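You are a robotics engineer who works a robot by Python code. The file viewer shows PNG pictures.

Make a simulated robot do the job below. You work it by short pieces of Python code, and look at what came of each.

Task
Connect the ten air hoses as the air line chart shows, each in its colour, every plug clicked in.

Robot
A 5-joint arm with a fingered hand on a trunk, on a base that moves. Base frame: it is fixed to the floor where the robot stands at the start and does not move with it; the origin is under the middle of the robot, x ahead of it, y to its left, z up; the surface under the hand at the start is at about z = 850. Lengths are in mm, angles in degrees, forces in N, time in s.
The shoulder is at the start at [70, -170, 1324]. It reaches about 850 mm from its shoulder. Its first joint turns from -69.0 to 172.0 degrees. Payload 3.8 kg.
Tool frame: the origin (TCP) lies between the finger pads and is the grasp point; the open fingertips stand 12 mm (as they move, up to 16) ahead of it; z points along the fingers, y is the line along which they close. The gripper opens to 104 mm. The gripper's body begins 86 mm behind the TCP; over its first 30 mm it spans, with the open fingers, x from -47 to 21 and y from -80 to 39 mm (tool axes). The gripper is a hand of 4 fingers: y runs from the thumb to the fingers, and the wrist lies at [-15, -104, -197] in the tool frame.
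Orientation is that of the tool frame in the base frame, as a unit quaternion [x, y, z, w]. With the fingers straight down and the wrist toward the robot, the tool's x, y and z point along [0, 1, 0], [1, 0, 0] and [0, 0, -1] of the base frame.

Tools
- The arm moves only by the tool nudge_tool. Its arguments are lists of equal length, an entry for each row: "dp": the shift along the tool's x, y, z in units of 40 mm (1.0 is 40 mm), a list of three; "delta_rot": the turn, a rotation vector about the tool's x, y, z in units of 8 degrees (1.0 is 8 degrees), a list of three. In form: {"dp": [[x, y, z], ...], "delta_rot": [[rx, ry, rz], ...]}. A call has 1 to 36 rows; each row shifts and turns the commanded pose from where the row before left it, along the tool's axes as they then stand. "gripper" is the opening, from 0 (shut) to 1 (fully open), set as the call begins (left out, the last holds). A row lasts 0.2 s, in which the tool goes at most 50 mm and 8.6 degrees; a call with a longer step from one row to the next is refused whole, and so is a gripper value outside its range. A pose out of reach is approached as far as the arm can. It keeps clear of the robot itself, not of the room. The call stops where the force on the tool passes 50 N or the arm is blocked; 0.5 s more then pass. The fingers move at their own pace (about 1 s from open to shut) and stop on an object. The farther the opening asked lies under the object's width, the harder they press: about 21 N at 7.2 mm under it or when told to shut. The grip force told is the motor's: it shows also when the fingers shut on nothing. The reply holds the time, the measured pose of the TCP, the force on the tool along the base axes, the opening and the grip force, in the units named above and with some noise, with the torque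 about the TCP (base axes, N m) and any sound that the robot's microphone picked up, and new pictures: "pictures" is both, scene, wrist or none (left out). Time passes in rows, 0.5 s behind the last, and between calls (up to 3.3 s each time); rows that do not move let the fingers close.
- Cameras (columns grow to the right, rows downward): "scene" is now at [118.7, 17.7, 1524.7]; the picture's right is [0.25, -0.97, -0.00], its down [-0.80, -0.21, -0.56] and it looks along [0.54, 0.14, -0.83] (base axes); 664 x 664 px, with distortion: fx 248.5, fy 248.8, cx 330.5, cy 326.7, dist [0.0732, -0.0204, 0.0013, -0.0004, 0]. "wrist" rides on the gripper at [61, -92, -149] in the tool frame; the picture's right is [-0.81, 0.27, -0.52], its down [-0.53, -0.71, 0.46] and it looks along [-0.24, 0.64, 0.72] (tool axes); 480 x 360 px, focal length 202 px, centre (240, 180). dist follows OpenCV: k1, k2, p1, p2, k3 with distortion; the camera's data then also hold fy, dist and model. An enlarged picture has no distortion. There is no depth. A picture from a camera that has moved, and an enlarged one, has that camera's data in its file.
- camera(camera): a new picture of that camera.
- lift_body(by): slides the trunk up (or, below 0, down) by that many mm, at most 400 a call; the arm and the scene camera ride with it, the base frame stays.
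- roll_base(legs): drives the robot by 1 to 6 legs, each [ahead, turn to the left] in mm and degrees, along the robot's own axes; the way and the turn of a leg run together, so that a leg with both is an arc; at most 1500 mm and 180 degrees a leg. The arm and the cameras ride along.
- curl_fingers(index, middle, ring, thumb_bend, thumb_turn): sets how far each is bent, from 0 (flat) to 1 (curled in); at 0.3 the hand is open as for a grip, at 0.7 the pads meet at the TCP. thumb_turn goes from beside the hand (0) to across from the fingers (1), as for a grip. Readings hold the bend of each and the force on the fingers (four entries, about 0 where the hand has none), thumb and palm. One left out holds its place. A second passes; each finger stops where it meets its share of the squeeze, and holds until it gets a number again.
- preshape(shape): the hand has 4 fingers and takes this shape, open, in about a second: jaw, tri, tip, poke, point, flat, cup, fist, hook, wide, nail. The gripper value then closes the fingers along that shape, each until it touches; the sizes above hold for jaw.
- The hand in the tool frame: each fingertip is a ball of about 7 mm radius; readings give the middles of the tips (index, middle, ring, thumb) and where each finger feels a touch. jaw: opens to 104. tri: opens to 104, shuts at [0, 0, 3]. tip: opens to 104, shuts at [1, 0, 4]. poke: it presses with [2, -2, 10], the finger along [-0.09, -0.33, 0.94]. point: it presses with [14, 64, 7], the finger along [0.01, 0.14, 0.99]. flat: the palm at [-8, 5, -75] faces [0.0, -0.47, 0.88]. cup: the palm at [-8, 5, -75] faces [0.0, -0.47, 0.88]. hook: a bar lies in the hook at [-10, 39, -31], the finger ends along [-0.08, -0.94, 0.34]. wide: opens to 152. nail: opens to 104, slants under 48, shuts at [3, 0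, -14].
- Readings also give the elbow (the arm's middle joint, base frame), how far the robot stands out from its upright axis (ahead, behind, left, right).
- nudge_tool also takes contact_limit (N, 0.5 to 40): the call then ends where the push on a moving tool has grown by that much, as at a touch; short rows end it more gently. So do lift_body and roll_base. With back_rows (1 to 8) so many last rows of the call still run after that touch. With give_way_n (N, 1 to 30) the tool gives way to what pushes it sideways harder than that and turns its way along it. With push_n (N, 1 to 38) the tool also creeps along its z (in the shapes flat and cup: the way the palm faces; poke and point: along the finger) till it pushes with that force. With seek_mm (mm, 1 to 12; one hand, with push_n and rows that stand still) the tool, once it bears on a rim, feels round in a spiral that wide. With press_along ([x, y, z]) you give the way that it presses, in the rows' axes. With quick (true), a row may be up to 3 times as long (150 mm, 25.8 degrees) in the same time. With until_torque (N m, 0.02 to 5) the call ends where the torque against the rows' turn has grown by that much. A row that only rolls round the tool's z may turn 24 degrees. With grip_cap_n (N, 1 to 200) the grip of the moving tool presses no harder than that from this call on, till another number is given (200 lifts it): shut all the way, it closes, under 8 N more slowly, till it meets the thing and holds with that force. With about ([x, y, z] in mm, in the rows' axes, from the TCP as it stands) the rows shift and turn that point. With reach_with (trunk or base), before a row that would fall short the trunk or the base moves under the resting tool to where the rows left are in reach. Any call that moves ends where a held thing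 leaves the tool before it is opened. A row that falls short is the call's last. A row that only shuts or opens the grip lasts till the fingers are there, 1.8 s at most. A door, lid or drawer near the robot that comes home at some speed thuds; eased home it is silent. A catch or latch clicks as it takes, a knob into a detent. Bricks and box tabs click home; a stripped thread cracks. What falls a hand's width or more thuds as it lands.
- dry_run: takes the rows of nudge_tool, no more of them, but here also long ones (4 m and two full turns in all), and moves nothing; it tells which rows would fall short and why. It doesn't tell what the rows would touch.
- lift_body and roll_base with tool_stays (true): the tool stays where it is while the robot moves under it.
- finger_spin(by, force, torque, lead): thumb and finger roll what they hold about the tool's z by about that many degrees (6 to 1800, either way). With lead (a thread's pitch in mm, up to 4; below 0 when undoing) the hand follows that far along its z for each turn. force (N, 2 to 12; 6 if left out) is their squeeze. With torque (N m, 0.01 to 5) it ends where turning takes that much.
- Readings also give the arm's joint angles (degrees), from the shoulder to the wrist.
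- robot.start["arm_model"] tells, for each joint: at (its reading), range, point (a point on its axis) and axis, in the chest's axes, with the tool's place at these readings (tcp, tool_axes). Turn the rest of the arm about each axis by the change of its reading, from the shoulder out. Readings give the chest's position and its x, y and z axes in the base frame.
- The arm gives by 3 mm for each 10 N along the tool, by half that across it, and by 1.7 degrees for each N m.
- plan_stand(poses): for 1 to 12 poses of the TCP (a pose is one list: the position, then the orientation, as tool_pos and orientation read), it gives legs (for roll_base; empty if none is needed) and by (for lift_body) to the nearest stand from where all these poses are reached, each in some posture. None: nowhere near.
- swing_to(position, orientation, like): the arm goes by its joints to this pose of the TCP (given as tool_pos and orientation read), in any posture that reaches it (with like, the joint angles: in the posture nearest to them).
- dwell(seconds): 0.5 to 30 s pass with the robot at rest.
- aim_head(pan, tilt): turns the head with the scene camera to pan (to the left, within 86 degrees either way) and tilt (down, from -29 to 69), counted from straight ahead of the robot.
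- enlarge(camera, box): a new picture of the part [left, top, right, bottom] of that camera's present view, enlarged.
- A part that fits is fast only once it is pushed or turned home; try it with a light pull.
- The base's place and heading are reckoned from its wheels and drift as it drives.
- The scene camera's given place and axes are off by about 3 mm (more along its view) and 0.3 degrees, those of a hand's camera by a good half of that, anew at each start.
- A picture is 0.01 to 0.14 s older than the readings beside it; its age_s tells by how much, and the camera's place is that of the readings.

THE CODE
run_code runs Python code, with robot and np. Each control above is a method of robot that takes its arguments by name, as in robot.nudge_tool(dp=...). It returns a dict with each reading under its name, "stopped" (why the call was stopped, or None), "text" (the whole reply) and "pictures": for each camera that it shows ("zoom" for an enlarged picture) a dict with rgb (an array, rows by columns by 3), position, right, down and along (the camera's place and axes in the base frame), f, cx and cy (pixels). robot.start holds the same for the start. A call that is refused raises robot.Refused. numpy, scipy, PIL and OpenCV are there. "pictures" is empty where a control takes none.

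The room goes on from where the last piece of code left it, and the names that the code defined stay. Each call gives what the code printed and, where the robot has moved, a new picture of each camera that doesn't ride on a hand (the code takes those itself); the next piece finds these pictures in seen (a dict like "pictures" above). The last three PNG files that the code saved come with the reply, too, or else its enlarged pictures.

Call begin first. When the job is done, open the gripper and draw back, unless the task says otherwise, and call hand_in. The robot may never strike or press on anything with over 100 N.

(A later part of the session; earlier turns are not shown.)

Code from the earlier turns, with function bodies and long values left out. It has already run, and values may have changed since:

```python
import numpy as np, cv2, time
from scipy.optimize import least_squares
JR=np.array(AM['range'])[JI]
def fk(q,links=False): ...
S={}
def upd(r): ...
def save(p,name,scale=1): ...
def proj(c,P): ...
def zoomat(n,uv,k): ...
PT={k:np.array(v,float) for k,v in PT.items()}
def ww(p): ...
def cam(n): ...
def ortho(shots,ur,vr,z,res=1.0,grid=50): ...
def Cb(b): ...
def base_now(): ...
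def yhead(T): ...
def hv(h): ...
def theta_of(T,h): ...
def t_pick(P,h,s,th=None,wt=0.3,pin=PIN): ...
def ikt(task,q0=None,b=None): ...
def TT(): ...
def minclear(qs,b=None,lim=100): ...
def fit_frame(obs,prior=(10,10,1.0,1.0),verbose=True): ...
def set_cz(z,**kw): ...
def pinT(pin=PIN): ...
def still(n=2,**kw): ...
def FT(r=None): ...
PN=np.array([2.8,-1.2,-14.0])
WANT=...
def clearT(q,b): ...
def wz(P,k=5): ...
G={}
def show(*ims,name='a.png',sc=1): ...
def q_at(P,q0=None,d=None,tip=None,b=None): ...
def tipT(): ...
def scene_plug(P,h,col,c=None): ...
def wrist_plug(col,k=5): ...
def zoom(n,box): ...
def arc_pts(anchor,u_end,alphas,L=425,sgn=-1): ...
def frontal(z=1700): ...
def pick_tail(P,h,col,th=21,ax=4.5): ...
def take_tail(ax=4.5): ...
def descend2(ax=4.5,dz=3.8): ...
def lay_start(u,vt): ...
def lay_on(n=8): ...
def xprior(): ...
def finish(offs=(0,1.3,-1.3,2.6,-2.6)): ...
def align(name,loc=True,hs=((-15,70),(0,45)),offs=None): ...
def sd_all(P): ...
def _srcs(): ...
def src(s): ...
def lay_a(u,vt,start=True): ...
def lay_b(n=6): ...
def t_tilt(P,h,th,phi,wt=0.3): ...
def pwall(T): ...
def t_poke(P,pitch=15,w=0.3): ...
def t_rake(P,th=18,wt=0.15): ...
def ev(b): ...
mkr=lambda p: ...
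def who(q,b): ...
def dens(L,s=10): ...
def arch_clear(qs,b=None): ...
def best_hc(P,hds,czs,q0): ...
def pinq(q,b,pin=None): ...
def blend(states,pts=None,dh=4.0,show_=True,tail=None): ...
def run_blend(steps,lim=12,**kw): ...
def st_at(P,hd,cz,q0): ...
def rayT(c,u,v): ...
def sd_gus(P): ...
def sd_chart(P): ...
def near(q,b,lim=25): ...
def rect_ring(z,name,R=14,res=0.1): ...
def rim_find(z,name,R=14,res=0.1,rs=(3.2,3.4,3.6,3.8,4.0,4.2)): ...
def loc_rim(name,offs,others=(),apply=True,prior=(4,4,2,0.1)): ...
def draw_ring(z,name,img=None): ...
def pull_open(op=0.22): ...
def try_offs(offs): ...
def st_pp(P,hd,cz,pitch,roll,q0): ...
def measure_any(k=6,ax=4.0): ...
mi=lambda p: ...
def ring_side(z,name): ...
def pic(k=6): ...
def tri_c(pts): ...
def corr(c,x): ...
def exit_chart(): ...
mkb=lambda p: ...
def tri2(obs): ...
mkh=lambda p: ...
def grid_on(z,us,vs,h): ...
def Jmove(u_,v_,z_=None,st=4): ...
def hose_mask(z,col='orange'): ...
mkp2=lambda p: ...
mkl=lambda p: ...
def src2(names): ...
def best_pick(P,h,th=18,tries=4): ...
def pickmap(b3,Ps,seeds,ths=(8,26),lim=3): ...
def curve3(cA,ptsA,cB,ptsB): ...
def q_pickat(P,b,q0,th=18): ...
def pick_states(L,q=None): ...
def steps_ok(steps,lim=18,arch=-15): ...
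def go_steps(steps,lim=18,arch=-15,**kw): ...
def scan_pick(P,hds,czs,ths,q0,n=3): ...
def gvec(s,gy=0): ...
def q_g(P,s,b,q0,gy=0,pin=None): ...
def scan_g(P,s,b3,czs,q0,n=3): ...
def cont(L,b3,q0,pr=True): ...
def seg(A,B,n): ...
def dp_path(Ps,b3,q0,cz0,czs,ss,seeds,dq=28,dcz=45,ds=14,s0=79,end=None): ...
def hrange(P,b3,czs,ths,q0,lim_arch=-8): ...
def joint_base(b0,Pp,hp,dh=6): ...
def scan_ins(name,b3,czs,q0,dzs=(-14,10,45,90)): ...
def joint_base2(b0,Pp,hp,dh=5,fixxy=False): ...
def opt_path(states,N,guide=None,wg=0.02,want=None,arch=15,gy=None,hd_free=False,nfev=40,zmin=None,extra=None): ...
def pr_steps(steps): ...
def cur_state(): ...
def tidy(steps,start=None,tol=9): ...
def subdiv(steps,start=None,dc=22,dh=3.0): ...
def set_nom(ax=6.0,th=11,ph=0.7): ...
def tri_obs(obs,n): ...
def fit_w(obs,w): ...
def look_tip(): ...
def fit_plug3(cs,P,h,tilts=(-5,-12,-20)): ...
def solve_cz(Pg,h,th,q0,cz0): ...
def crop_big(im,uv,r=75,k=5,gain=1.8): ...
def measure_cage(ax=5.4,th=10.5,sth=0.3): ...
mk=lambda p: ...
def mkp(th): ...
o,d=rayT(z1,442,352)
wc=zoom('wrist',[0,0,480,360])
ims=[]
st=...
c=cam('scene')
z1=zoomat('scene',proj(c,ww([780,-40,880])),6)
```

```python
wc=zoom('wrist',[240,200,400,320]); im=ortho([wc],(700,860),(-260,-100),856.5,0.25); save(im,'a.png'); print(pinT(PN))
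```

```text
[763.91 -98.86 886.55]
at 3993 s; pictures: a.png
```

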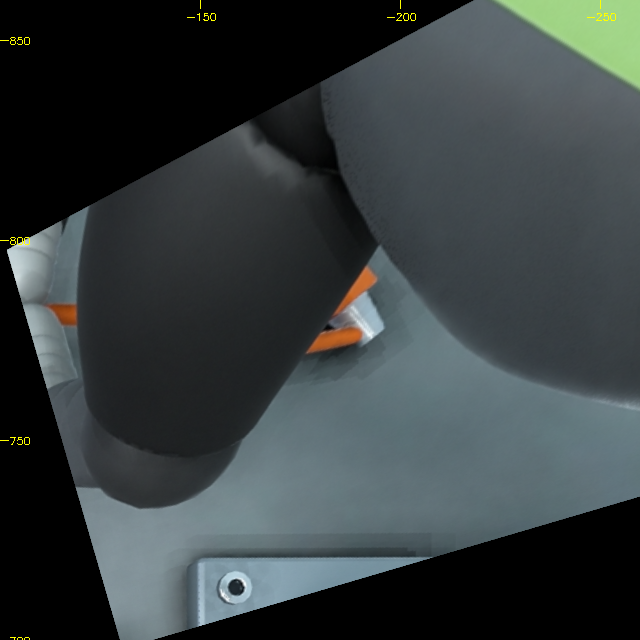

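```python
def pick_opts(P,h,hds,seeds,ths=(8,26),lim=30):
    b=base_now(); out=[]
    for hd in hds:
        for q0,cz0 in seeds:
            def f(x):
                bb=np.r_[b[:2],hd,x[0]]; q=x[1:]; c,T=clearT(q,bb); th=theta_of(T,h)
                return np.r_[3*(T[:3,:3]@PN+T[:3,3]-[P[0],P[1],858.5]),100*(T[:3,1]-hv(h-90)),max(0,ths[0]-th),max(0,th-ths[1]),[max(0,WANT[k]-10*('arm' in k)-c[k])*.4 for k in WANT],np.maximum(0,np.array([-30,-8,21,-110,-165])-q),np.maximum(0,q-[150,100,130,108,165]),.3*max(0,0-arch_clear([q],bb))]
            s=least_squares(f,np.r_[cz0,q0],bounds=(np.r_[1130,JR[:,0]],np.r_[1478,JR[:,1]]),x_scale=np.r_[8,np.ones(5)],max_nfev=50)
            bb=np.r_[b[:2],hd,s.x[0]]; q=s.x[1:]; c,T=clearT(q,bb)
            if s.cost<lim: print(P,h,'hd %.0f cost %.1f cz %.0f'%(hd,s.cost,s.x[0]),q.round(0),'th %.0f'%theta_of(T,h),{k:round(v) for k,v in c.items() if v<WANT[k]},'arch %.0f'%arch_clear([q],bb)); out.append((s.cost,hd,s.x))
    return out
sd_=[(np.array([26,34,35,-87,122.]),1420)]
for P in ((795,-175),(820,-150)):
    for h in (0,15,30,45): pick_opts(P,h,(63.44,70,76),sd_,lim=60)
```

```text
(795, -175) 0 hd 63 cost 2.4 cz 1314 [  26.   34.   59. -110.  134.] th 7 {} arch -2
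(795, -175) 0 hd 70 cost 0.1 cz 1383 [ 17.  35.  51. -95. 147.] th 16 {'arm-chart': 35} arch -1
(795, -175) 0 hd 76 cost 39.5 cz 1449 [ 21.  35.  26. -75. 150.] th 17 {'arm-chart': 13} arch -2
(795, -175) 15 hd 63 cost 13.2 cz 1340 [  20.   34.   63. -102.  124.] th 6 {} arch -6
(795, -175) 15 hd 70 cost 1.0 cz 1411 [ 17.  35.  47. -87. 131.] th 8 {'arm-chart': 34} arch -4
(795, -175) 15 hd 76 cost 15.5 cz 1461 [ 23.  35.  20. -69. 131.] th 7 {'arm-chart': 22} arch -4
(795, -175) 30 hd 63 cost 22.1 cz 1357 [ 13.  35.  69. -93. 114.] th 6 {} arch -13
(795, -175) 30 hd 70 cost 5.6 cz 1412 [  9.  36.  58. -83. 122.] th 7 {} arch -11
(795, -175) 30 hd 76 cost 7.7 cz 1468 [  8.  36.  41. -68. 128.] th 10 {'arm-chart': 32} arch -12
(795, -175) 45 hd 63 cost 17.1 cz 1364 [  7.  36.  74. -85. 105.] th 7 {} arch -15
(795, -175) 45 hd 70 cost 9.5 cz 1419 [  3.  37.  63. -75. 113.] th 7 {} arch -14
(795, -175) 45 hd 76 cost 9.5 cz 1476 [  3.  36.  45. -61. 117.] th 7 {'arm-chart': 42} arch -14
(820, -150) 0 hd 63 cost 26.9 cz 1272 [  33.   35.   55. -111.  130.] th 6 {} arch -1
(820, -150) 0 hd 70 cost 0.0 cz 1333 [  25.   37.   48. -101.  140.] th 13 {'arm-chart': 35} arch 22
(820, -150) 0 hd 76 cost 26.1 cz 1405 [ 31.  38.  18. -78. 141.] th 12 {'arm-chart': 19} arch 22
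(820, -150) 15 hd 63 cost 35.4 cz 1297 [  27.   35.   60. -104.  120.] th 6 {} arch -10
(820, -150) 15 hd 70 cost 0.0 cz 1360 [ 22.  37.  49. -93. 127.] th 8 {'arm-chart': 36} arch 20
(820, -150) 15 hd 76 cost 16.9 cz 1425 [ 28.  38.  19. -72. 128.] th 7 {'arm-chart': 22} arch 20
(820, -150) 30 hd 63 cost 38.5 cz 1332 [ 20.  35.  63. -93. 110.] th 6 {} arch -10
(820, -150) 30 hd 70 cost 0.0 cz 1376 [ 14.  38.  57. -86. 118.] th 8 {} arch 14
(820, -150) 30 hd 76 cost 7.2 cz 1444 [ 18.  37.  32. -67. 121.] th 7 {'arm-chart': 26} arch 13
(820, -150) 45 hd 63 cost 26.9 cz 1361 [ 14.  35.  66. -81. 102.] th 8 {} arch -9
(820, -150) 45 hd 70 cost 0.0 cz 1396 [  8.  38.  60. -75. 110.] th 8 {} arch 10
(820, -150) 45 hd 76 cost 0.0 cz 1456 [  9.  38.  40. -60. 114.] th 8 {'arm-chart': 37} arch 10
at 3993 s; pictures: none, as the robot has not moved
```

```python
st=blend(pick_states([((768,-82,884),1440,10)]),show_=False); go_steps(st,contact_limit=3); still(1); w1=zoom('wrist',[120,120,400,330])
still(6,gripper=0.62); print(FT(),S['r']['finger forces']); w2=zoom('wrist',[120,120,400,330])
set_cz(1478,contact_limit=3)
st=blend(pick_states([((790,-130,975),1478,8),((790,-175,985),1478,5)]),show_=False); go_steps(st,contact_limit=3,arch=-5); still(2,gripper=0.25)
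wc=zoom('wrist',[0,0,480,360]); im=ortho([wc],(690,920),(-260,20),854,0.4); save(im,'a.png'); show(w1,w2,wc,name='b.png')
```

```text
worst {'hand-table': 23, 'hand-blocks': 27, 'arm-chart': 42, 'arch': 38} ok
[ 0.17  0.   -0.17] [0.0, 0.0, 0.0, 0.0, 0.0, 0.0]
worst {'arch': -6} BAD
Traceback (most recent call last):
  File "code528", line 4, in <module>
    st=blend(pick_states([((790,-130,975),1478,8),((790,-175,985),1478,5)]),show_=False); go_steps(st,contact_limit=3,arch=-5); still(2,gripper=0.25)
                                                                                          ~~~~~~~~^^^^^^^^^^^^^^^^^^^^^^^^^^^^
RuntimeError: plan not clear
at 4000 s; pictures: scene, 4804_zoom.png, 4806_zoom.png
```

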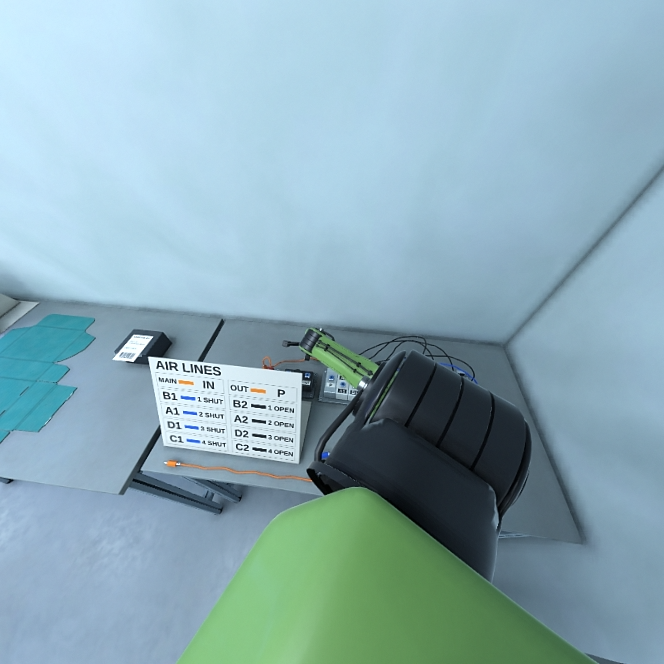

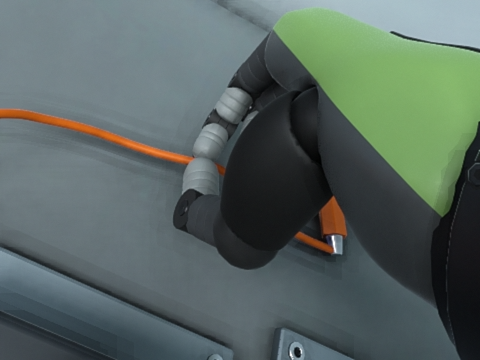

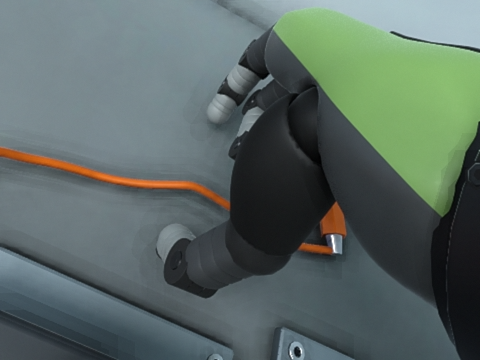

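```python
set_nom(7.0,10.5,1.2); G['port']='IN'
b=base_now(); hd=b[2]; qb,e=q_at(PT['IN']+[5,-5,62],np.array([-10,22,70,24,-63.]),b=np.r_[b[:3],1474]); BI=(hd,1474,qb); print(qb,e)
pI=opt_path([cur_state(),(hd,1478,np.array([5,32,85,-60,70.])),(hd,1478,np.array([-15,45,95,-35,20.])),(hd,1478,np.array([-18,38,90,0,-35.])),BI],12,guide=[pinT(PN),(780,-80,1040),(750,-70,1060),(700,-50,1040),pinq(qb,np.r_[b[:3],1474])])
pI=tidy(pI); pr_steps(pI)
```

```text
[-16.7   26.9   87.58  10.91 -58.56] 2.761005290809711e-12
63 1475 [  3.  32.  73. -46.  58.] P [775. -79. 938.] g [-0.1 -0.1  1. ] yh 14 {} 62
63 1475 [  1.  33.  76. -40.  48.] P [781. -76. 954.] g [ 0.  -0.2  1. ] yh 26 {} 60
63 1475 [ -1.  35.  78. -35.  37.] P [785. -72. 972.] g [ 0.1 -0.3  1. ] yh 40 {} 55
63 1475 [ -3.  37.  81. -30.  26.] P [787. -67. 990.] g [ 0.3 -0.3  0.9] yh 53 {} 52
63 1475 [ -4.  38.  83. -25.  15.] P [ 785.  -61. 1006.] g [ 0.4 -0.3  0.8] yh 66 {} 48
63 1475 [ -6.  38.  85. -19.   5.] P [ 777.  -53. 1018.] g [ 0.6 -0.3  0.8] yh 79 {} 48
63 1475 [ -8.  38.  87. -14.  -6.] P [ 762.  -45. 1025.] g [ 0.7 -0.3  0.7] yh 90 {} 52
63 1475 [-10.  36.  88.  -9. -17.] P [ 743.  -40. 1024.] g [ 0.8 -0.2  0.6] yh 99 {} 57
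63 1475 [-12.  34.  88.  -3. -27.] P [ 723.  -37. 1021.] g [ 0.9 -0.2  0.5] yh 107 {} 46
63 1475 [-14.  32.  88.   1. -38.] P [ 703.  -36. 1016.] g [ 0.9 -0.1  0.4] yh 112 {'arm-chart': 38, 'hand-chart': 36} 36
63 1475 [-15.  30.  88.   6. -48.] P [ 683.  -38. 1010.] g [ 1.  -0.1  0.3] yh 117 {'hand-chart': 33} 30
63 1474 [-17.  27.  88.  11. -59.] P [ 662.  -38. 1006.] g [1.  0.  0.2] yh 120 {'hand-chart': 28} 28
at 4000 s; pictures: none, as the robot has not moved
```

```python
go_steps(pI,lim=15,arch=0); still(2); print(tipT()-PT['IN'])
try_offs([(0,0,-25),(10,25,0),(20,40,10),(5,-30,0),(10,-60,15),(15,-75,35),(15,0,25)])
save(cam('wrist'),'b.png',1.5); c=cam('scene'); z1=zoomat('scene',proj(c,ww([780,-60,880])),5); save(z1,'a.png')
```

```text
worst {'arm-chart': 38, 'hand-chart': 28, 'arch': 28} ok
[ 2.14 -5.57 62.74]
(0, 0, -25) [662. -37. 949.] [-15.  24.  82.  14. -61.] e 0.0 yh 119 {'hand-chart': 29} 29 []
(10, 25, 0) [658. -11. 974.] [-13.  23.  87.   7. -62.] e 0.0 yh 118 {'arm-chart': 12, 'hand-chart': 1} 50 ['c:[-15, -80, -165] [563, -149, 1053] 1', 'c:arm12 [546, -185, 1060] 12']
(20, 40, 10) [659.   7. 984.] [-11.  21.  88.   4. -64.] e 0.0 yh 117 {'arm-chart': -10, 'hand-chart': -12} 63 ['c:[-15, -80, -165] [562, -129, 1063] -12', 'c:arm12 [544, -165, 1070] -10', 'c:[-14, -55, -130] [581, -92, 1056] 12']
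(5, -30, 0) [682. -61. 974.] [-19.  32.  85.  16. -54.] e 0.0 yh 122 {} 4 []
(10, -60, 15) [701. -84. 989.] [-22.  39.  85.  21. -48.] e 0.0 yh 126 {'hand-blocks': 28} -6 []
(15, -75, 35) [ 713.  -95. 1009.] [-24.  45.  85.  25. -44.] e 0.0 yh 130 {} -6 []
(15, 0, 25) [675. -30. 999.] [-17.  30.  92.   7. -56.] e 0.0 yh 120 {'arm-chart': 37, 'hand-chart': 22} 37 []
at 4012 s; pictures: scene, b.png, a.png
```

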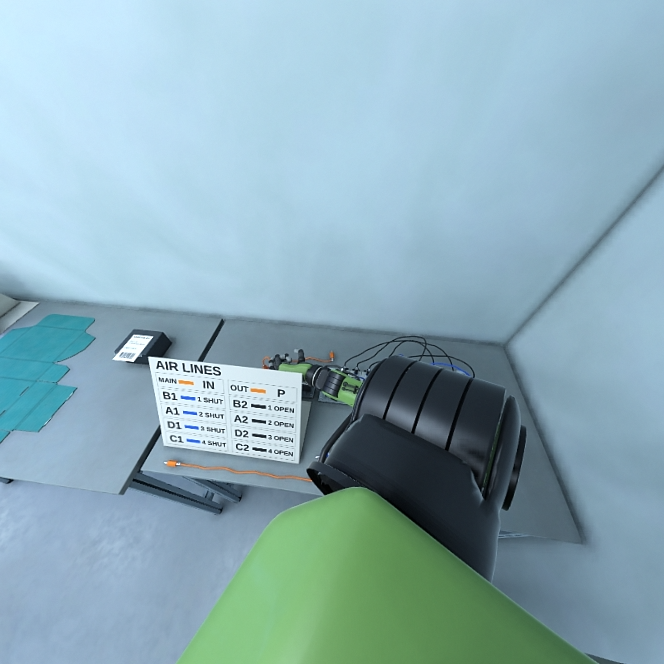

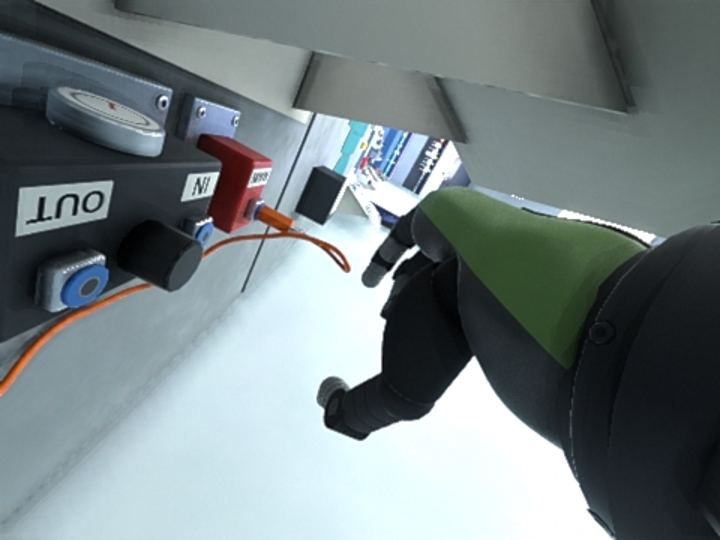

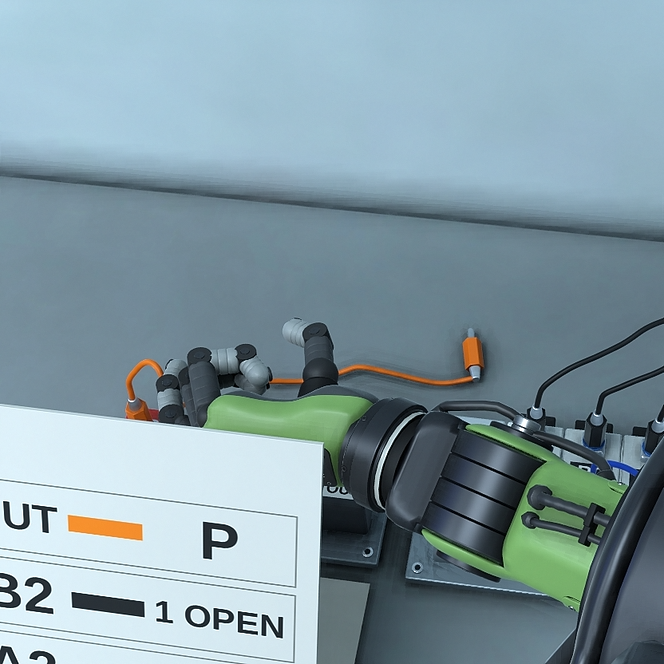

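```python
still(3,gripper=0.2)
ims=loc_rim('IN',[(0,0,45),(2,-4,63),(15,0,88),(12,-25,100),(20,-50,115),(35,-15,125)],others=('OUT',),apply=False)
save(np.vstack([np.hstack(ims[:6]),np.hstack((ims[6:]+[ims[0]*0]*6)[:6])]),'c.png',0.8)
```

```text
(0, 0, 45) IN [2.2 5.3] s 0.83 r 3.2 cam [ -86. -147.   47.]
(0, 0, 45) OUT [-3.5 -1.6] s 0.36 r 3.4 cam [-86. -77.  47.]
(2, -4, 63) IN [-0.9  1. ] s 0.36 r 3.6 cam [ -79. -151.   68.]
(2, -4, 63) OUT [-0.8  1.2] s 0.41 r 3.6 cam [-79. -81.  68.]
(15, 0, 88) IN [-1.5  1.2] s 0.43 r 3.6 cam [ -71. -142.   93.]
(12, -25, 100) IN [ 0.2 -0.6] s 0.42 r 3.6 cam [ -49. -171.  103.]
(12, -25, 100) OUT [ 0.3 -0.2] s 0.44 r 3.6 cam [ -49. -101.  103.]
(20, -50, 115) IN [ 0.4 -0.2] s 0.36 r 3.6 cam [ -19. -192.  119.]
(20, -50, 115) OUT [0.6 0.4] s 0.43 r 3.6 cam [ -19. -122.  119.]
(35, -15, 125) IN [-0.3 -0.1] s 0.45 r 3.6 cam [ -41. -149.  128.]
at 4023 s; pictures: scene, c.png
```

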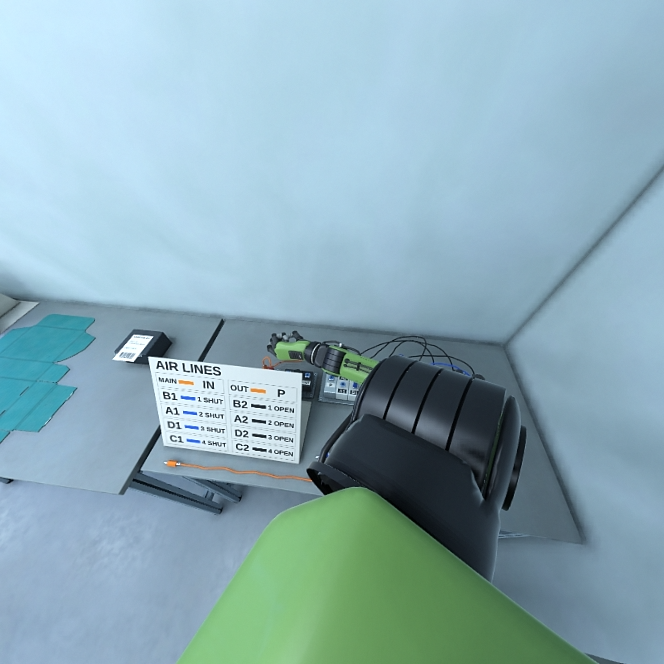

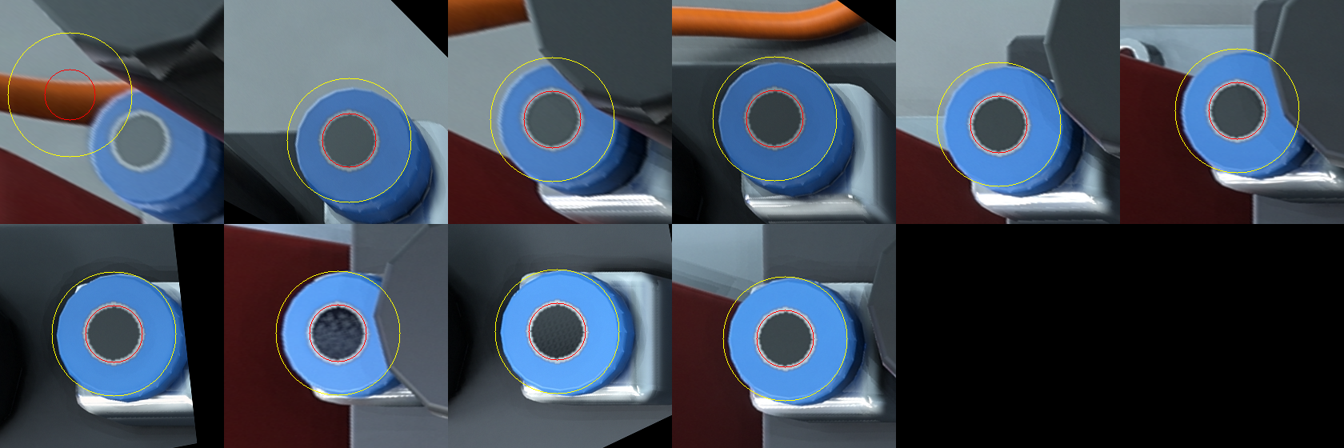

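View /workdir/runs/start0/c.png

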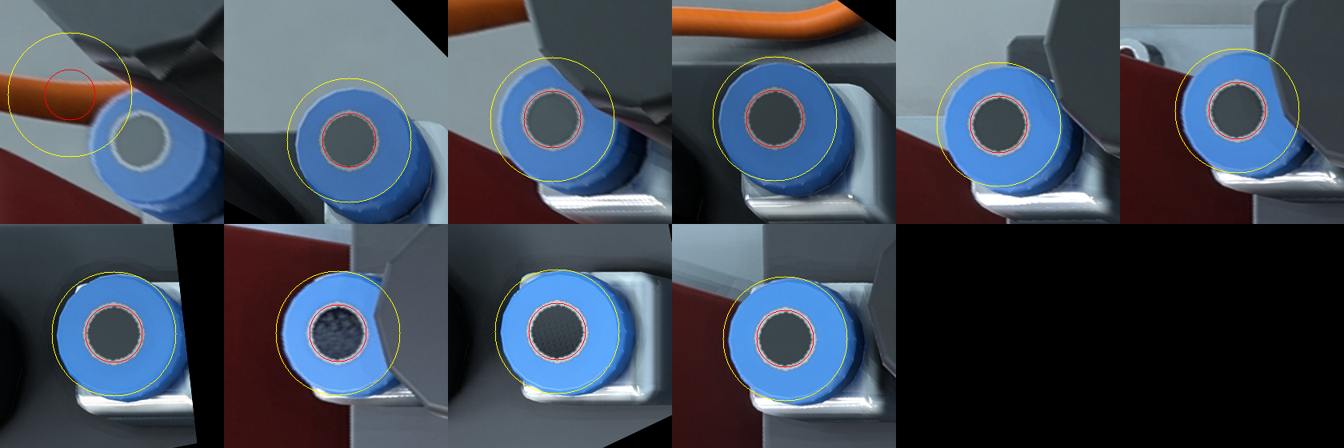

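```python
obs=G['obs'][1:]
ims=loc_rim('IN',[(8,-20,80),(0,0,72),(0,-8,55)],others=('OUT',),apply=False)
obs+=[o for o in G['obs']]
save(np.hstack(ims),'c.png',0.8)
for w in (0,.5,1): fit_w(obs,w)
```

```text
(8, -20, 80) IN [-1.2 -0.7] s 0.32 r 3.6 cam [ -61. -164.   82.]
(8, -20, 80) OUT [-0.9  0.1] s 0.41 r 3.6 cam [-61. -94.  82.]
(0, 0, 72) IN [-2.8 -2. ] s 0.38 r 3.6 cam [ -83. -150.   75.]
(0, 0, 72) OUT [-2.8 -0.7] s 0.41 r 3.6 cam [-83. -80.  75.]
(0, -8, 55) IN [0.8 3.2] s 0.27 r 3.6 cam [ -79. -156.   60.]
(0, -8, 55) OUT [6.  5.6] s 0.49 r 3.2 cam [-79. -86.  60.]
w rigid 0 [1.32 0.19 0.59] rms 0.96
w rigid 0.5 [0.64 0.71 0.01] rms 0.86
w rigid 1 [-0.05  1.23 -0.56] rms 0.98
at 4029 s; pictures: scene, c.png
```

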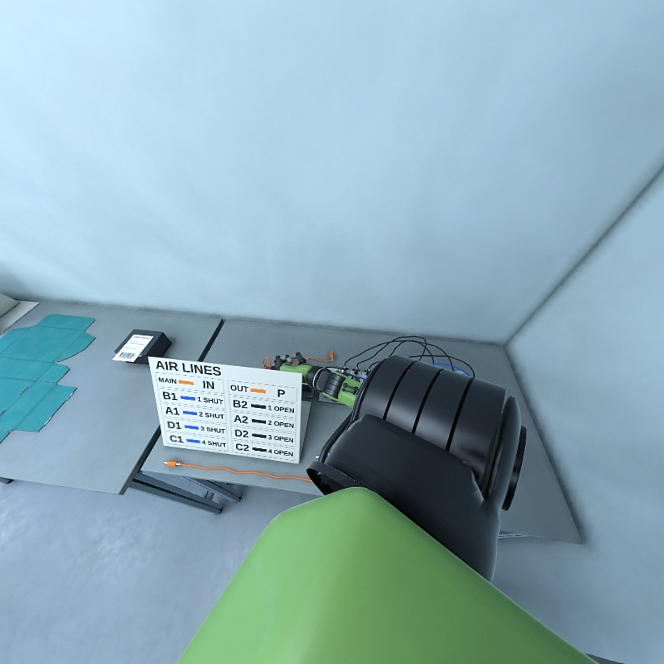

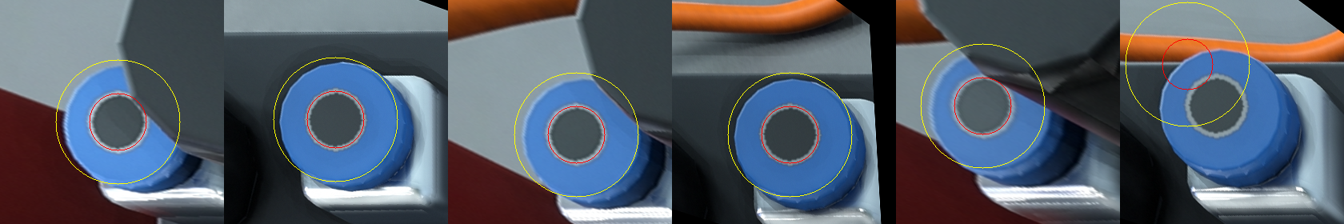

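```python
obs=obs[:-1]
for w in (0,.5,1): fit_w(obs,w)
fit_frame(obs,prior=(5,5,1,0.05))
for n in ('IN','OUT'): tri_obs(obs,n)
Pp,hp,im=scene_plug((795,-170),10,'orange'); show(im)
o=pick_opts(Pp[:2]-hv(hp)[:2]*7,hp,(base_now()[2],),sd_,lim=100)
```

```text
w rigid 0 [ 1.6  1.2 -0.2] rms 0.68
w rigid 0.5 [ 0.9   1.61 -0.78] rms 0.50
w rigid 1 [ 0.2   2.02 -1.35] rms 0.64
frame: n 14 shift [ 1.1   1.82 -1.04  0.01] rms 0.41
IN 8 tri [-0.3 -0.3  0.5] 1.0
OUT 6 tri [ 0.4  0.4 -0.5] 0.2
scene plug [ 789.49 -173.12  856.5 ] 13.0 0.58
[ 782.67 -174.7 ] 13.010075979171308 hd 63 cost 12.9 cz 1343 [  19.   33.   64. -104.  126.] th 6 {} arch -6
at 4029 s; pictures: a.png
```

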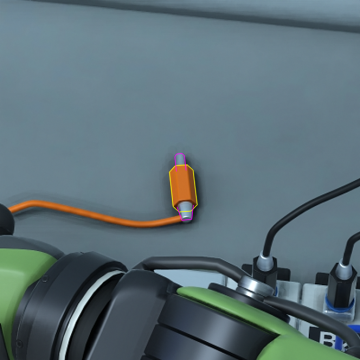

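```python
b=base_now(); hd=b[2]; czp,qp=o[0][2][0],o[0][2][1:]
Pg=Pp-hv(hp)*7
czp,qp,e=solve_cz(np.r_[Pg[:2],860.3],hp,7,qp,czp); print(czp,qp,e,minclear([qp],np.r_[b[:3],czp],lim=50),arch_clear([qp],np.r_[b[:3],czp])); who(qp,np.r_[b[:3],czp])
AI=(hd,czp+55,qp)
qb,e=q_at(PT['IN']+[4,-2,55],np.array([-10,22,70,24,-63.]),b=np.r_[b[:3],1474]); BI=(hd,1474,qb)
k1=q_g((780,-120,1060),-10,np.r_[b[:3],1478],[15,35,80,-90,100])[0]; k2=q_g((775,-75,1075),20,np.r_[b[:3],1478],[5,35,95,-70,30])[0]; k3=q_g((765,-50,1010),50,np.r_[b[:3],1478],[-10,38,90,-20,-10])[0]; print(k1,k2,k3)
pI2=opt_path([AI,(hd,1478,k1),(hd,1478,k2),(hd,1478,k3),BI],18,guide=[pinq(qp,np.r_[b[:3],AI[1]]),(785,-150,1010),(778,-100,1080),(775,-65,1060),(770,-48,1005),(725,-38,995),pinq(qb,np.r_[b[:3],1474])],wg=0.05,gy=0.0,arch=5)
pI2=tidy(pI2,AI[1]); pr_steps(pI2)
```

```text
1282.1704658546578 [  18.26   36.1    75.97 -115.    124.71] 0.05150951077670753 {'hand-table': 1, 'arm-blocks': 48, 'hand-blocks': 25} -25.270454630900097
     ['box0 pt22 [ 751. -213.  922.] r12 d-3', 'box3 pt7 [ 596. -242. 1034.] r50 d-1']
[  7.37  37.76  92.17 -93.42  95.97] [ 11.4   35.15  92.25 -81.51  27.5 ] [ -2.79  32.86  87.14 -31.48 -24.03]
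63 1371 [  16.   36.   78. -108.  112.] P [ 788. -161.  941.] g [-0.1  0.   1. ] yh -62 {} 4
63 1392 [  14.   37.   80. -105.   99.] P [ 786. -162.  956.] g [0. 0. 1.] yh -48 {} 5
63 1413 [  12.   38.   82. -100.   86.] P [ 786. -157.  978.] g [0.1 0.  1. ] yh -34 {} 13
63 1432 [ 10.  38.  85. -96.  73.] P [ 786. -151.  998.] g [0.2 0.  1. ] yh -20 {} 32
63 1448 [  9.  38.  87. -91.  60.] P [ 786. -142. 1018.] g [0.2 0.  1. ] yh -6 {} 59
63 1462 [  8.  38.  89. -86.  47.] P [ 784. -129. 1035.] g [0.3 0.  1. ] yh 9 {} 80
63 1473 [  7.  38.  92. -81.  35.] P [ 784. -116. 1051.] g [ 0.4 -0.   0.9] yh 23 {} 89
63 1473 [  6.  38.  93. -75.  22.] P [ 784. -103. 1057.] g [ 0.4 -0.   0.9] yh 37 {} 88
63 1473 [  5.  38.  94. -68.  10.] P [ 783.  -88. 1056.] g [ 0.5 -0.   0.9] yh 50 {} 84
63 1473 [  3.  36.  94. -60.   0.] P [ 780.  -73. 1049.] g [ 0.6 -0.   0.8] yh 61 {} 80
63 1473 [  1.  35.  92. -51.  -9.] P [ 776.  -63. 1036.] g [ 0.7 -0.   0.8] yh 72 {'hand-chart': 39} 77
63 1473 [ -2.  35.  91. -41. -17.] P [ 772.  -57. 1023.] g [ 0.7 -0.   0.7] yh 81 {} 76
63 1473 [ -4.  34.  89. -31. -24.] P [ 766.  -54. 1013.] g [ 0.8 -0.   0.6] yh 89 {'arm-chart': 36} 71
63 1473 [ -7.  34.  88. -20. -31.] P [ 757.  -52. 1008.] g [ 0.8 -0.   0.5] yh 98 {'arm-chart': 35} 59
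63 1473 [-10.  33.  87. -11. -38.] P [ 734.  -49. 1001.] g [0.9 0.  0.5] yh 105 {'arm-chart': 34} 45
63 1473 [-12.  30.  87.  -3. -45.] P [709. -42. 998.] g [ 0.9 -0.   0.4] yh 111 {'arm-chart': 34, 'hand-chart': 37} 34
63 1473 [-14.  28.  86.   4. -52.] P [685. -37. 997.] g [1.  0.  0.3] yh 116 {'arm-chart': 36, 'hand-chart': 31} 30
63 1474 [-15.  25.  86.  11. -60.] P [661. -35. 999.] g [1.  0.  0.2] yh 119 {'arm-chart': 39, 'hand-chart': 26} 31
at 4029 s; pictures: none, as the robot has not moved
```

```python
for h in (hp,hp-8,hp+10):
  q=np.array([19,33,64,-104,126.])
  for cz in (1310,1325,1340,1355,1370,1385):
    bb=np.r_[b[:3],cz]; q,e=ikt(t_pick(np.r_[Pg[:2],860.3],h,1,None,pin=PN),q,bb); print(round(h),cz,q.round(0),'e %.1f'%e,'th %.1f'%theta_of(Cb(bb)@fk(q),h),minclear([q],bb,lim=40),round(arch_clear([q],bb)))
```

```text
13 1310 [  24.   34.   63. -112.  119.] e 0.0 th -1.3 {'hand-table': 1, 'hand-blocks': 30} -11
13 1325 [  26.   33.   57. -110.  117.] e 0.5 th -4.5 {'hand-table': 1, 'hand-blocks': 32} -1
13 1340 [  26.   33.   54. -107.  117.] e 1.1 th -4.4 {'hand-table': 2, 'hand-blocks': 31} -1
13 1355 [  27.   32.   51. -103.  118.] e 1.8 th -4.1 {'hand-table': 1, 'hand-blocks': 31} -2
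13 1370 [  27.   32.   48. -100.  118.] e 2.6 th -3.6 {'hand-table': 1, 'hand-blocks': 31} -3
13 1385 [ 27.  31.  44. -96. 119.] e 3.4 th -3.0 {'hand-table': 1, 'hand-blocks': 31} -5
5 1310 [  24.   34.   63. -113.  128.] e 0.0 th 3.4 {'hand-table': 1, 'hand-blocks': 26} -9
5 1325 [  27.   33.   56. -111.  126.] e 0.0 th 0.0 {'hand-table': 1, 'hand-blocks': 28} 0
5 1340 [  31.   32.   46. -107.  122.] e 0.3 th -5.0 {'hand-table': 1, 'hand-blocks': 31} 0
5 1355 [  31.   32.   43. -104.  123.] e 1.1 th -4.3 {'hand-table': 2, 'hand-blocks': 30} -1
5 1370 [  31.   31.   40. -100.  124.] e 1.9 th -3.4 {'hand-table': 1, 'hand-blocks': 30, 'arm-chart': 38} -2
5 1385 [ 31.  31.  37. -96. 125.] e 2.9 th -2.3 {'hand-table': 1, 'hand-blocks': 29, 'arm-chart': 36} -3
23 1310 [  19.   35.   70. -110.  112.] e 0.5 th -0.8 {'hand-table': 1, 'hand-blocks': 31} -25
23 1325 [  19.   34.   67. -107.  112.] e 1.1 th -1.3 {'hand-table': 2, 'hand-blocks': 32} -17
23 1340 [  20.   34.   64. -104.  113.] e 1.7 th -1.6 {'hand-table': 1, 'hand-blocks': 32} -7
23 1355 [  20.   33.   61. -101.  113.] e 2.4 th -1.9 {'hand-table': 1, 'hand-blocks': 32} -7
23 1370 [ 21.  32.  57. -98. 113.] e 3.2 th -1.9 {'hand-table': 1, 'hand-blocks': 32} -8
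23 1385 [ 21.  32.  54. -95. 113.] e 4.0 th -1.8 {'hand-table': 0, 'hand-blocks': 32} -9
at 4029 s; pictures: none, as the robot has not moved
```

```python
for hd_,h in ((b[2],-5),(b[2],-15),(b[2],-25),(67,13),(67,3),(67,-7)):
  for cz in (1310,1330,1350,1370,1390):
    bb=np.r_[b[:2],hd_,cz]; q,e=ikt(t_pick(np.r_[Pg[:2],860.3],h,1,15,wt=0.01,pin=PN),np.array([18,35,68,-108,140.]),bb)
    if e<0.6: print(round(hd_),round(h),cz,q.round(0),'e %.1f'%e,'th %.1f'%theta_of(Cb(bb)@fk(q),h),minclear([q],bb,lim=40),round(arch_clear([q],bb)))
```

```text
63 -5 1310 [  26.   33.   59. -114.  138.] e 0.1 th 7.0 {'hand-table': 1, 'hand-blocks': 21} -1
63 -5 1330 [  29.   32.   52. -110.  137.] e 0.1 th 4.4 {'hand-table': 1, 'hand-blocks': 22} -1
63 -5 1350 [  34.   31.   39. -105.  133.] e 0.2 th -0.7 {'hand-table': 1, 'hand-blocks': 26, 'arm-chart': 36} -1
63 -15 1310 [  30.   32.   54. -115.  148.] e 0.0 th 10.1 {'hand-table': 1, 'hand-blocks': 15} 1
63 -15 1330 [  32.   32.   47. -110.  147.] e 0.1 th 8.1 {'hand-table': 1, 'hand-blocks': 17} 0
63 -15 1350 [  36.   31.   35. -105.  144.] e 0.1 th 4.5 {'hand-table': 1, 'hand-blocks': 19, 'arm-chart': 31} 0
63 -25 1310 [  34.   32.   47. -115.  157.] e 0.0 th 13.1 {'hand-table': 1, 'hand-blocks': 11} 4
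63 -25 1330 [  36.   31.   39. -109.  156.] e 0.0 th 11.0 {'hand-table': 1, 'hand-blocks': 13, 'arm-chart': 31} 4
63 -25 1350 [  44.   31.   22. -100.  152.] e 0.2 th 5.9 {'hand-table': 1, 'hand-blocks': 16, 'arm-chart': 25} 2
67 13 1310 [   8.   38.   81. -107.  139.] e 0.0 th 18.4 {'hand-table': 1, 'hand-blocks': 15} -37
67 13 1330 [  10.   37.   75. -104.  136.] e 0.0 th 15.4 {'hand-table': 1, 'hand-blocks': 19} -28
67 13 1350 [  12.   36.   69. -102.  134.] e 0.0 th 12.1 {'hand-table': 1, 'hand-blocks': 23} -10
67 13 1370 [ 15.  34.  61. -99. 131.] e 0.1 th 8.0 {'hand-table': 1, 'hand-blocks': 25} -3
67 13 1390 [ 22.  33.  48. -96. 125.] e 0.1 th 1.2 {'hand-table': 1, 'hand-blocks': 28, 'arm-chart': 38} -2
67 3 1310 [  13.   37.   74. -111.  144.] e 0.0 th 17.9 {'hand-table': 1, 'hand-blocks': 14} -25
67 3 1330 [  14.   36.   69. -108.  142.] e 0.0 th 15.5 {'hand-table': 1, 'hand-blocks': 17} -13
67 3 1350 [  16.   35.   63. -105.  141.] e 0.0 th 12.9 {'hand-table': 1, 'hand-blocks': 21} -1
67 3 1370 [  19.   33.   55. -101.  138.] e 0.1 th 9.7 {'hand-table': 1, 'hand-blocks': 22} -1
67 3 1390 [ 25.  32.  44. -96. 134.] e 0.1 th 4.9 {'hand-table': 1, 'hand-blocks': 25, 'arm-chart': 31} -1
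67 -7 1310 [  18.   36.   68. -113.  150.] e 0.0 th 18.5 {'hand-table': 1, 'hand-blocks': 12} -11
67 -7 1330 [  19.   35.   62. -110.  149.] e 0.0 th 16.6 {'hand-table': 1, 'hand-blocks': 15} 0
67 -7 1350 [  21.   34.   56. -106.  148.] e 0.0 th 14.4 {'hand-table': 1, 'hand-blocks': 16} 0
67 -7 1370 [  24.   33.   48. -102.  146.] e 0.0 th 11.6 {'hand-table': 1, 'hand-blocks': 17, 'arm-chart': 32} 0
67 -7 1390 [ 30.  32.  35. -96. 142.] e 0.1 th 6.9 {'hand-table': 1, 'hand-blocks': 20, 'arm-chart': 23} -1
at 4029 s; pictures: none, as the robot has not moved
```

```python
b=base_now()
s1=st_at(PT['IN']+[22,-32,75],b[2],b[3],S['q']); s2=st_at(PT['IN']+[12,-10,75],66.7,b[3],s1[2]); st=blend([s1,s2]); go_steps(st,lim=15,arch=-8); print(base_now())
scan_ins('IN',base_now()[:3],(1476,),S['q'],dzs=(-14,10,45,80))
ims=loc_rim('IN',[(0,0,72),(0,0,60),(8,5,85),(8,-20,85),(15,-35,105),(20,0,110),(30,-15,125),(-5,-5,75)],others=('OUT',),apply=False)
n=len(ims); ims+= [ims[0]*0]*(16-n); save(np.vstack([np.hstack(ims[:8]),np.hstack(ims[8:16])]),'c.png',0.7)
```

```text
63 1476 [-20.  34.  88.  15. -53.] P [ 679.  -65. 1019.] d [-0.  0. -1.] mid [ 679.  -65. 1019.] {'hand-chart': 29} 7 | {} 7 
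67 1476 [-21.  35.  87.  17. -51.] P [ 669.  -44. 1019.] d [-0. -0. -1.] mid [ 683.  -75. 1019.] {'hand-blocks': 36} -1 | {'hand-chart': 43} 15 
worst {'hand-blocks': 36, 'hand-chart': 41, 'arch': -1} ok
[ 130.52 -306.82   66.77 1476.21]
cz 1476: | -14 e0 yh120 ac56 hc12 ab49 hb3 ar30 [-11.  22.  65.  27. -63.] | 10 e0 yh122 ac53 hc19 ab61 hb24 ar23 | 45 e0 yh124 ac51 hc30 ab77 hb45 ar19 | 80 e0 yh127 ac52 hc27 ab99 hb71 ar26
(0, 0, 72) IN [-1.3  0.6] s 0.30 r 3.6 cam [ -65. -158.   76.]
(0, 0, 72) OUT [-1.  -0.1] s 0.41 r 3.6 cam [-65. -88.  76.]
(0, 0, 60) IN [-1.  -0.1] s 0.24 r 3.6 cam [ -69. -156.   63.]
(0, 0, 60) OUT [-1.  -0.8] s 0.40 r 3.6 cam [-69. -86.  63.]
(8, 5, 85) IN [-2.2  0.2] s 0.41 r 3.6 cam [ -63. -148.   87.]
(8, -20, 85) IN [-2.  -0.1] s 0.29 r 3.6 cam [ -40. -171.   90.]
(8, -20, 85) OUT [-1.9 -0.6] s 0.43 r 3.6 cam [ -40. -101.   90.]
(15, -35, 105) IN [-1.5  0.2] s 0.31 r 3.6 cam [ -17. -183.  109.]
(15, -35, 105) OUT [-1.3 -0.2] s 0.42 r 3.6 cam [ -17. -113.  109.]
(20, 0, 110) IN [-1.7  0.7] s 0.44 r 3.6 cam [ -45. -147.  115.]
(30, -15, 125) IN [-1.5 -0.9] s 0.40 r 3.6 cam [ -22. -157.  128.]
(-5, -5, 75) IN [-2.1 -2. ] s 0.28 r 3.6 cam [ -64. -165.   77.]
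(-5, -5, 75) OUT [-1.8 -1.7] s 0.41 r 3.6 cam [-64. -95.  77.]
at 4044 s; pictures: scene, c.png
```

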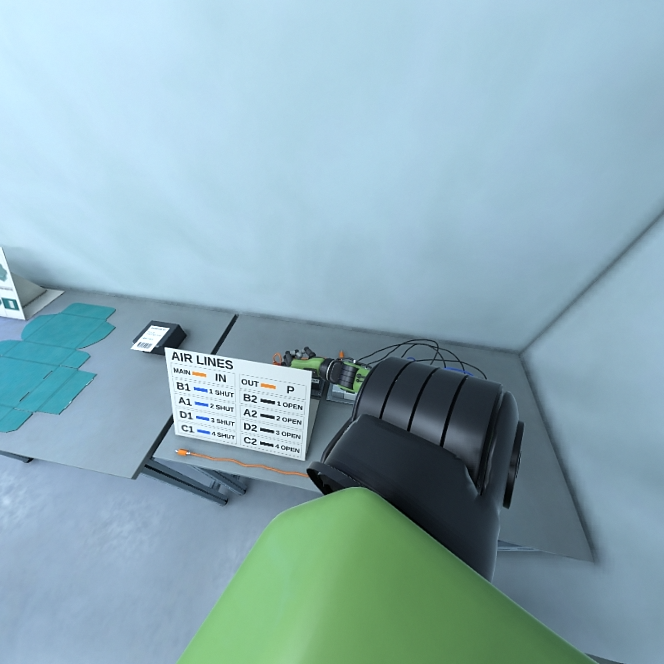

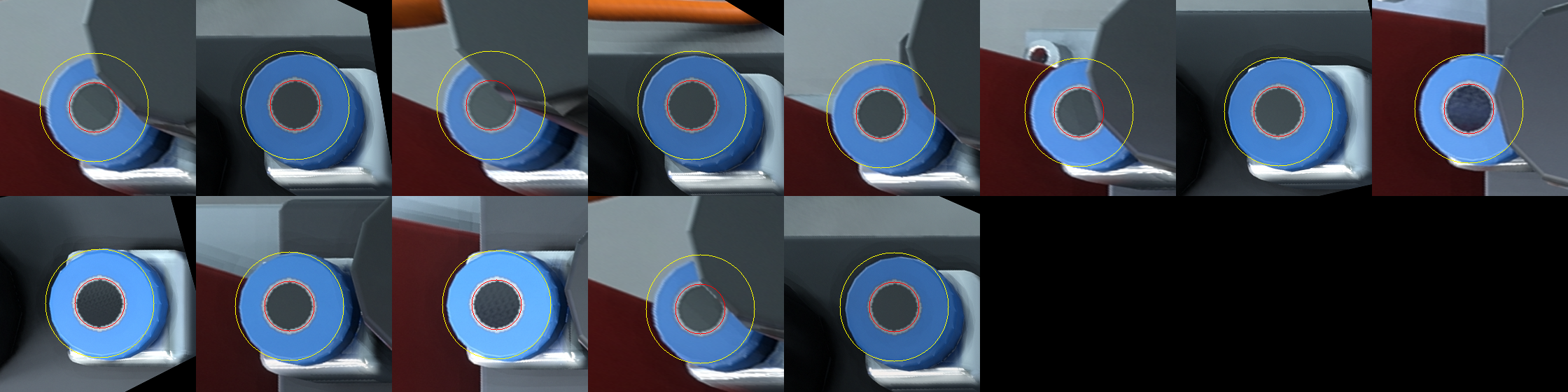

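```python
obs=G['obs']
for w in (0,.5,1): fit_w(obs,w)
fit_frame(obs,prior=(5,5,1,0.05))
for n in ('IN','OUT'): tri_obs(obs,n)
b=base_now(); hd=b[2]
czp,qp,e=solve_cz(np.r_[Pg[:2],860.3],hp,10.5,[12,36,69,-102,134],1355); print(czp,qp,e,minclear([qp],np.r_[b[:3],czp],lim=50),arch_clear([qp],np.r_[b[:3],czp]))
AI=(hd,czp+55,qp)
qb,e=q_at(PT['IN']+[4,-2,55],S['q'],b=np.r_[b[:3],1476]); BI=(hd,1476,qb)
k1=q_g((780,-120,1060),-10,np.r_[b[:3],1478],[15,35,80,-90,100])[0]; k2=q_g((775,-75,1075),20,np.r_[b[:3],1478],[5,35,95,-70,30])[0]; k3=q_g((765,-50,1010),50,np.r_[b[:3],1478],[-10,38,90,-20,-10])[0]
pI2=opt_path([AI,(hd,1478,k1),(hd,1478,k2),(hd,1478,k3),BI],18,guide=[pinq(qp,np.r_[b[:3],AI[1]]),(785,-150,1010),(778,-100,1080),(775,-65,1060),(770,-48,1005),(725,-38,995),pinq(qb,np.r_[b[:3],1474])],wg=0.05,gy=0.0,arch=8)
pI2=tidy(pI2,AI[1]); pr_steps(pI2)
```

```text
w rigid 0 [-0.01 -2.15  1.3 ] rms 0.52
w rigid 0.5 [-0.89 -1.58  0.87] rms 0.36
w rigid 1 [-1.78 -1.01  0.44] rms 0.39
frame: n 13 shift [-0.82 -1.46  0.79  0.01] rms 0.29
IN 8 tri [ 0.2  1.  -0.5] 0.2
OUT 5 tri [ 0.  -0.4  0.2] 0.2
1356.1489820408283 [  13.14   35.07   66.54 -101.1   132.43] 2.700922267647552e-13 {'hand-table': 1, 'hand-blocks': 23} -3.868192834014309
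67 1428 [ 12.  35.  70. -99. 118.] P [ 782. -157.  937.] g [-0.1  0.   1. ] yh -62 {} 8
67 1445 [ 10.  37.  73. -96. 104.] P [ 782. -158.  956.] g [ 0. -0.  1.] yh -48 {} 9
67 1460 [  8.  38.  76. -93.  90.] P [ 782. -154.  976.] g [ 0.1 -0.   1. ] yh -34 {} 16
67 1470 [  7.  39.  79. -91.  76.] P [ 784. -150.  997.] g [ 0.2 -0.   1. ] yh -19 {} 34
67 1470 [  5.  40.  83. -87.  62.] P [ 785. -141. 1010.] g [ 0.3 -0.   1. ] yh -4 {} 57
67 1470 [  4.  41.  87. -83.  49.] P [ 785. -129. 1024.] g [ 0.3 -0.   0.9] yh 11 {} 81
67 1470 [  2.  42.  91. -79.  36.] P [ 786. -116. 1037.] g [ 0.4 -0.   0.9] yh 26 {} 85
67 1470 [  1.  43.  94. -73.  24.] P [ 788. -102. 1049.] g [ 0.5 -0.   0.9] yh 40 {} 87
67 1470 [ -1.  43.  95. -66.  14.] P [ 786.  -86. 1052.] g [ 0.6 -0.   0.8] yh 53 {} 87
67 1470 [ -3.  42.  95. -57.   5.] P [ 782.  -71. 1046.] g [ 0.6 -0.   0.8] yh 64 {} 85
67 1470 [ -5.  41.  94. -48.  -3.] P [ 777.  -61. 1034.] g [ 0.7 -0.   0.7] yh 74 {} 81
67 1470 [ -7.  40.  91. -38. -11.] P [ 772.  -54. 1021.] g [ 0.7 -0.   0.7] yh 83 {} 73
67 1470 [ -9.  39.  89. -28. -18.] P [ 764.  -50. 1009.] g [0.8 0.  0.6] yh 92 {'arm-chart': 39} 68
67 1470 [-11.  38.  88. -19. -25.] P [ 750.  -45. 1001.] g [0.8 0.  0.6] yh 100 {'arm-chart': 35} 64
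67 1470 [-13.  37.  87.  -9. -33.] P [729. -41. 993.] g [0.9 0.  0.5] yh 108 {'arm-chart': 35} 48
67 1470 [-15.  35.  86.  -0. -40.] P [706. -36. 990.] g [0.9 0.  0.4] yh 115 {'arm-chart': 40} 34
67 1470 [-17.  33.  85.   8. -48.] P [683. -35. 990.] g [1.  0.  0.3] yh 120 {} 22
67 1476 [-19.  31.  84.  17. -55.] P [661. -36. 999.] g [1.  0.  0.2] yh 125 {'hand-chart': 37} 17
at 4044 s; pictures: none, as the robot has not moved
```

```python
back=pI2[-2::-1]+[AI]
go_steps(subdiv(back),lim=15,arch=-2,contact_limit=5) if False else go_steps(subdiv(back),lim=15,arch=-2)
still(2,gripper=0.22); print(pinT(PN)-Pg,yhead(TT())+90)
G.update(P=Pp.copy(),h=hp,th=10.5); im=wrist_plug('orange'); show(im,cam('wrist'),sc=1.4)
```

```text
worst {'hand-blocks': 44, 'arm-chart': 34, 'hand-chart': 40, 'arch': -9} BAD
Traceback (most recent call last):
  File "code539", line 2, in <module>
    go_steps(subdiv(back),lim=15,arch=-2,contact_limit=5) if False else go_steps(subdiv(back),lim=15,arch=-2)
                                                                        ~~~~~~~~^^^^^^^^^^^^^^^^^^^^^^^^^^^^^
RuntimeError: plan not clear
at 4044 s; pictures: none, as the robot has not moved
```

```python
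go_steps(subdiv(back[:-4]),lim=15,arch=0)
go_steps(subdiv(back[-4:]),lim=15,arch=-12,contact_limit=3)
still(2,gripper=0.22); print(pinT(PN)-Pg,yhead(TT())+90)
G.update(P=Pp.copy(),h=hp,th=10.5); 
try: im=wrist_plug('orange')
except RuntimeError as e: print(e); im=wz(G['P'],5)
show(im,cam('wrist'),sc=1.4)
```

```text
worst {'arm-chart': 34, 'hand-chart': 40, 'arch': 22} ok
worst {'arm-chart': 42, 'arch': -9} ok
[ 0.75 -0.19 59.7 ] 13.1928340175387
wrist plug [ 788.74 -173.54  856.5 ] 11.5 0.52 moved [-0.75 -0.42  0.  ]
at 4068 s; pictures: scene, a.png
```

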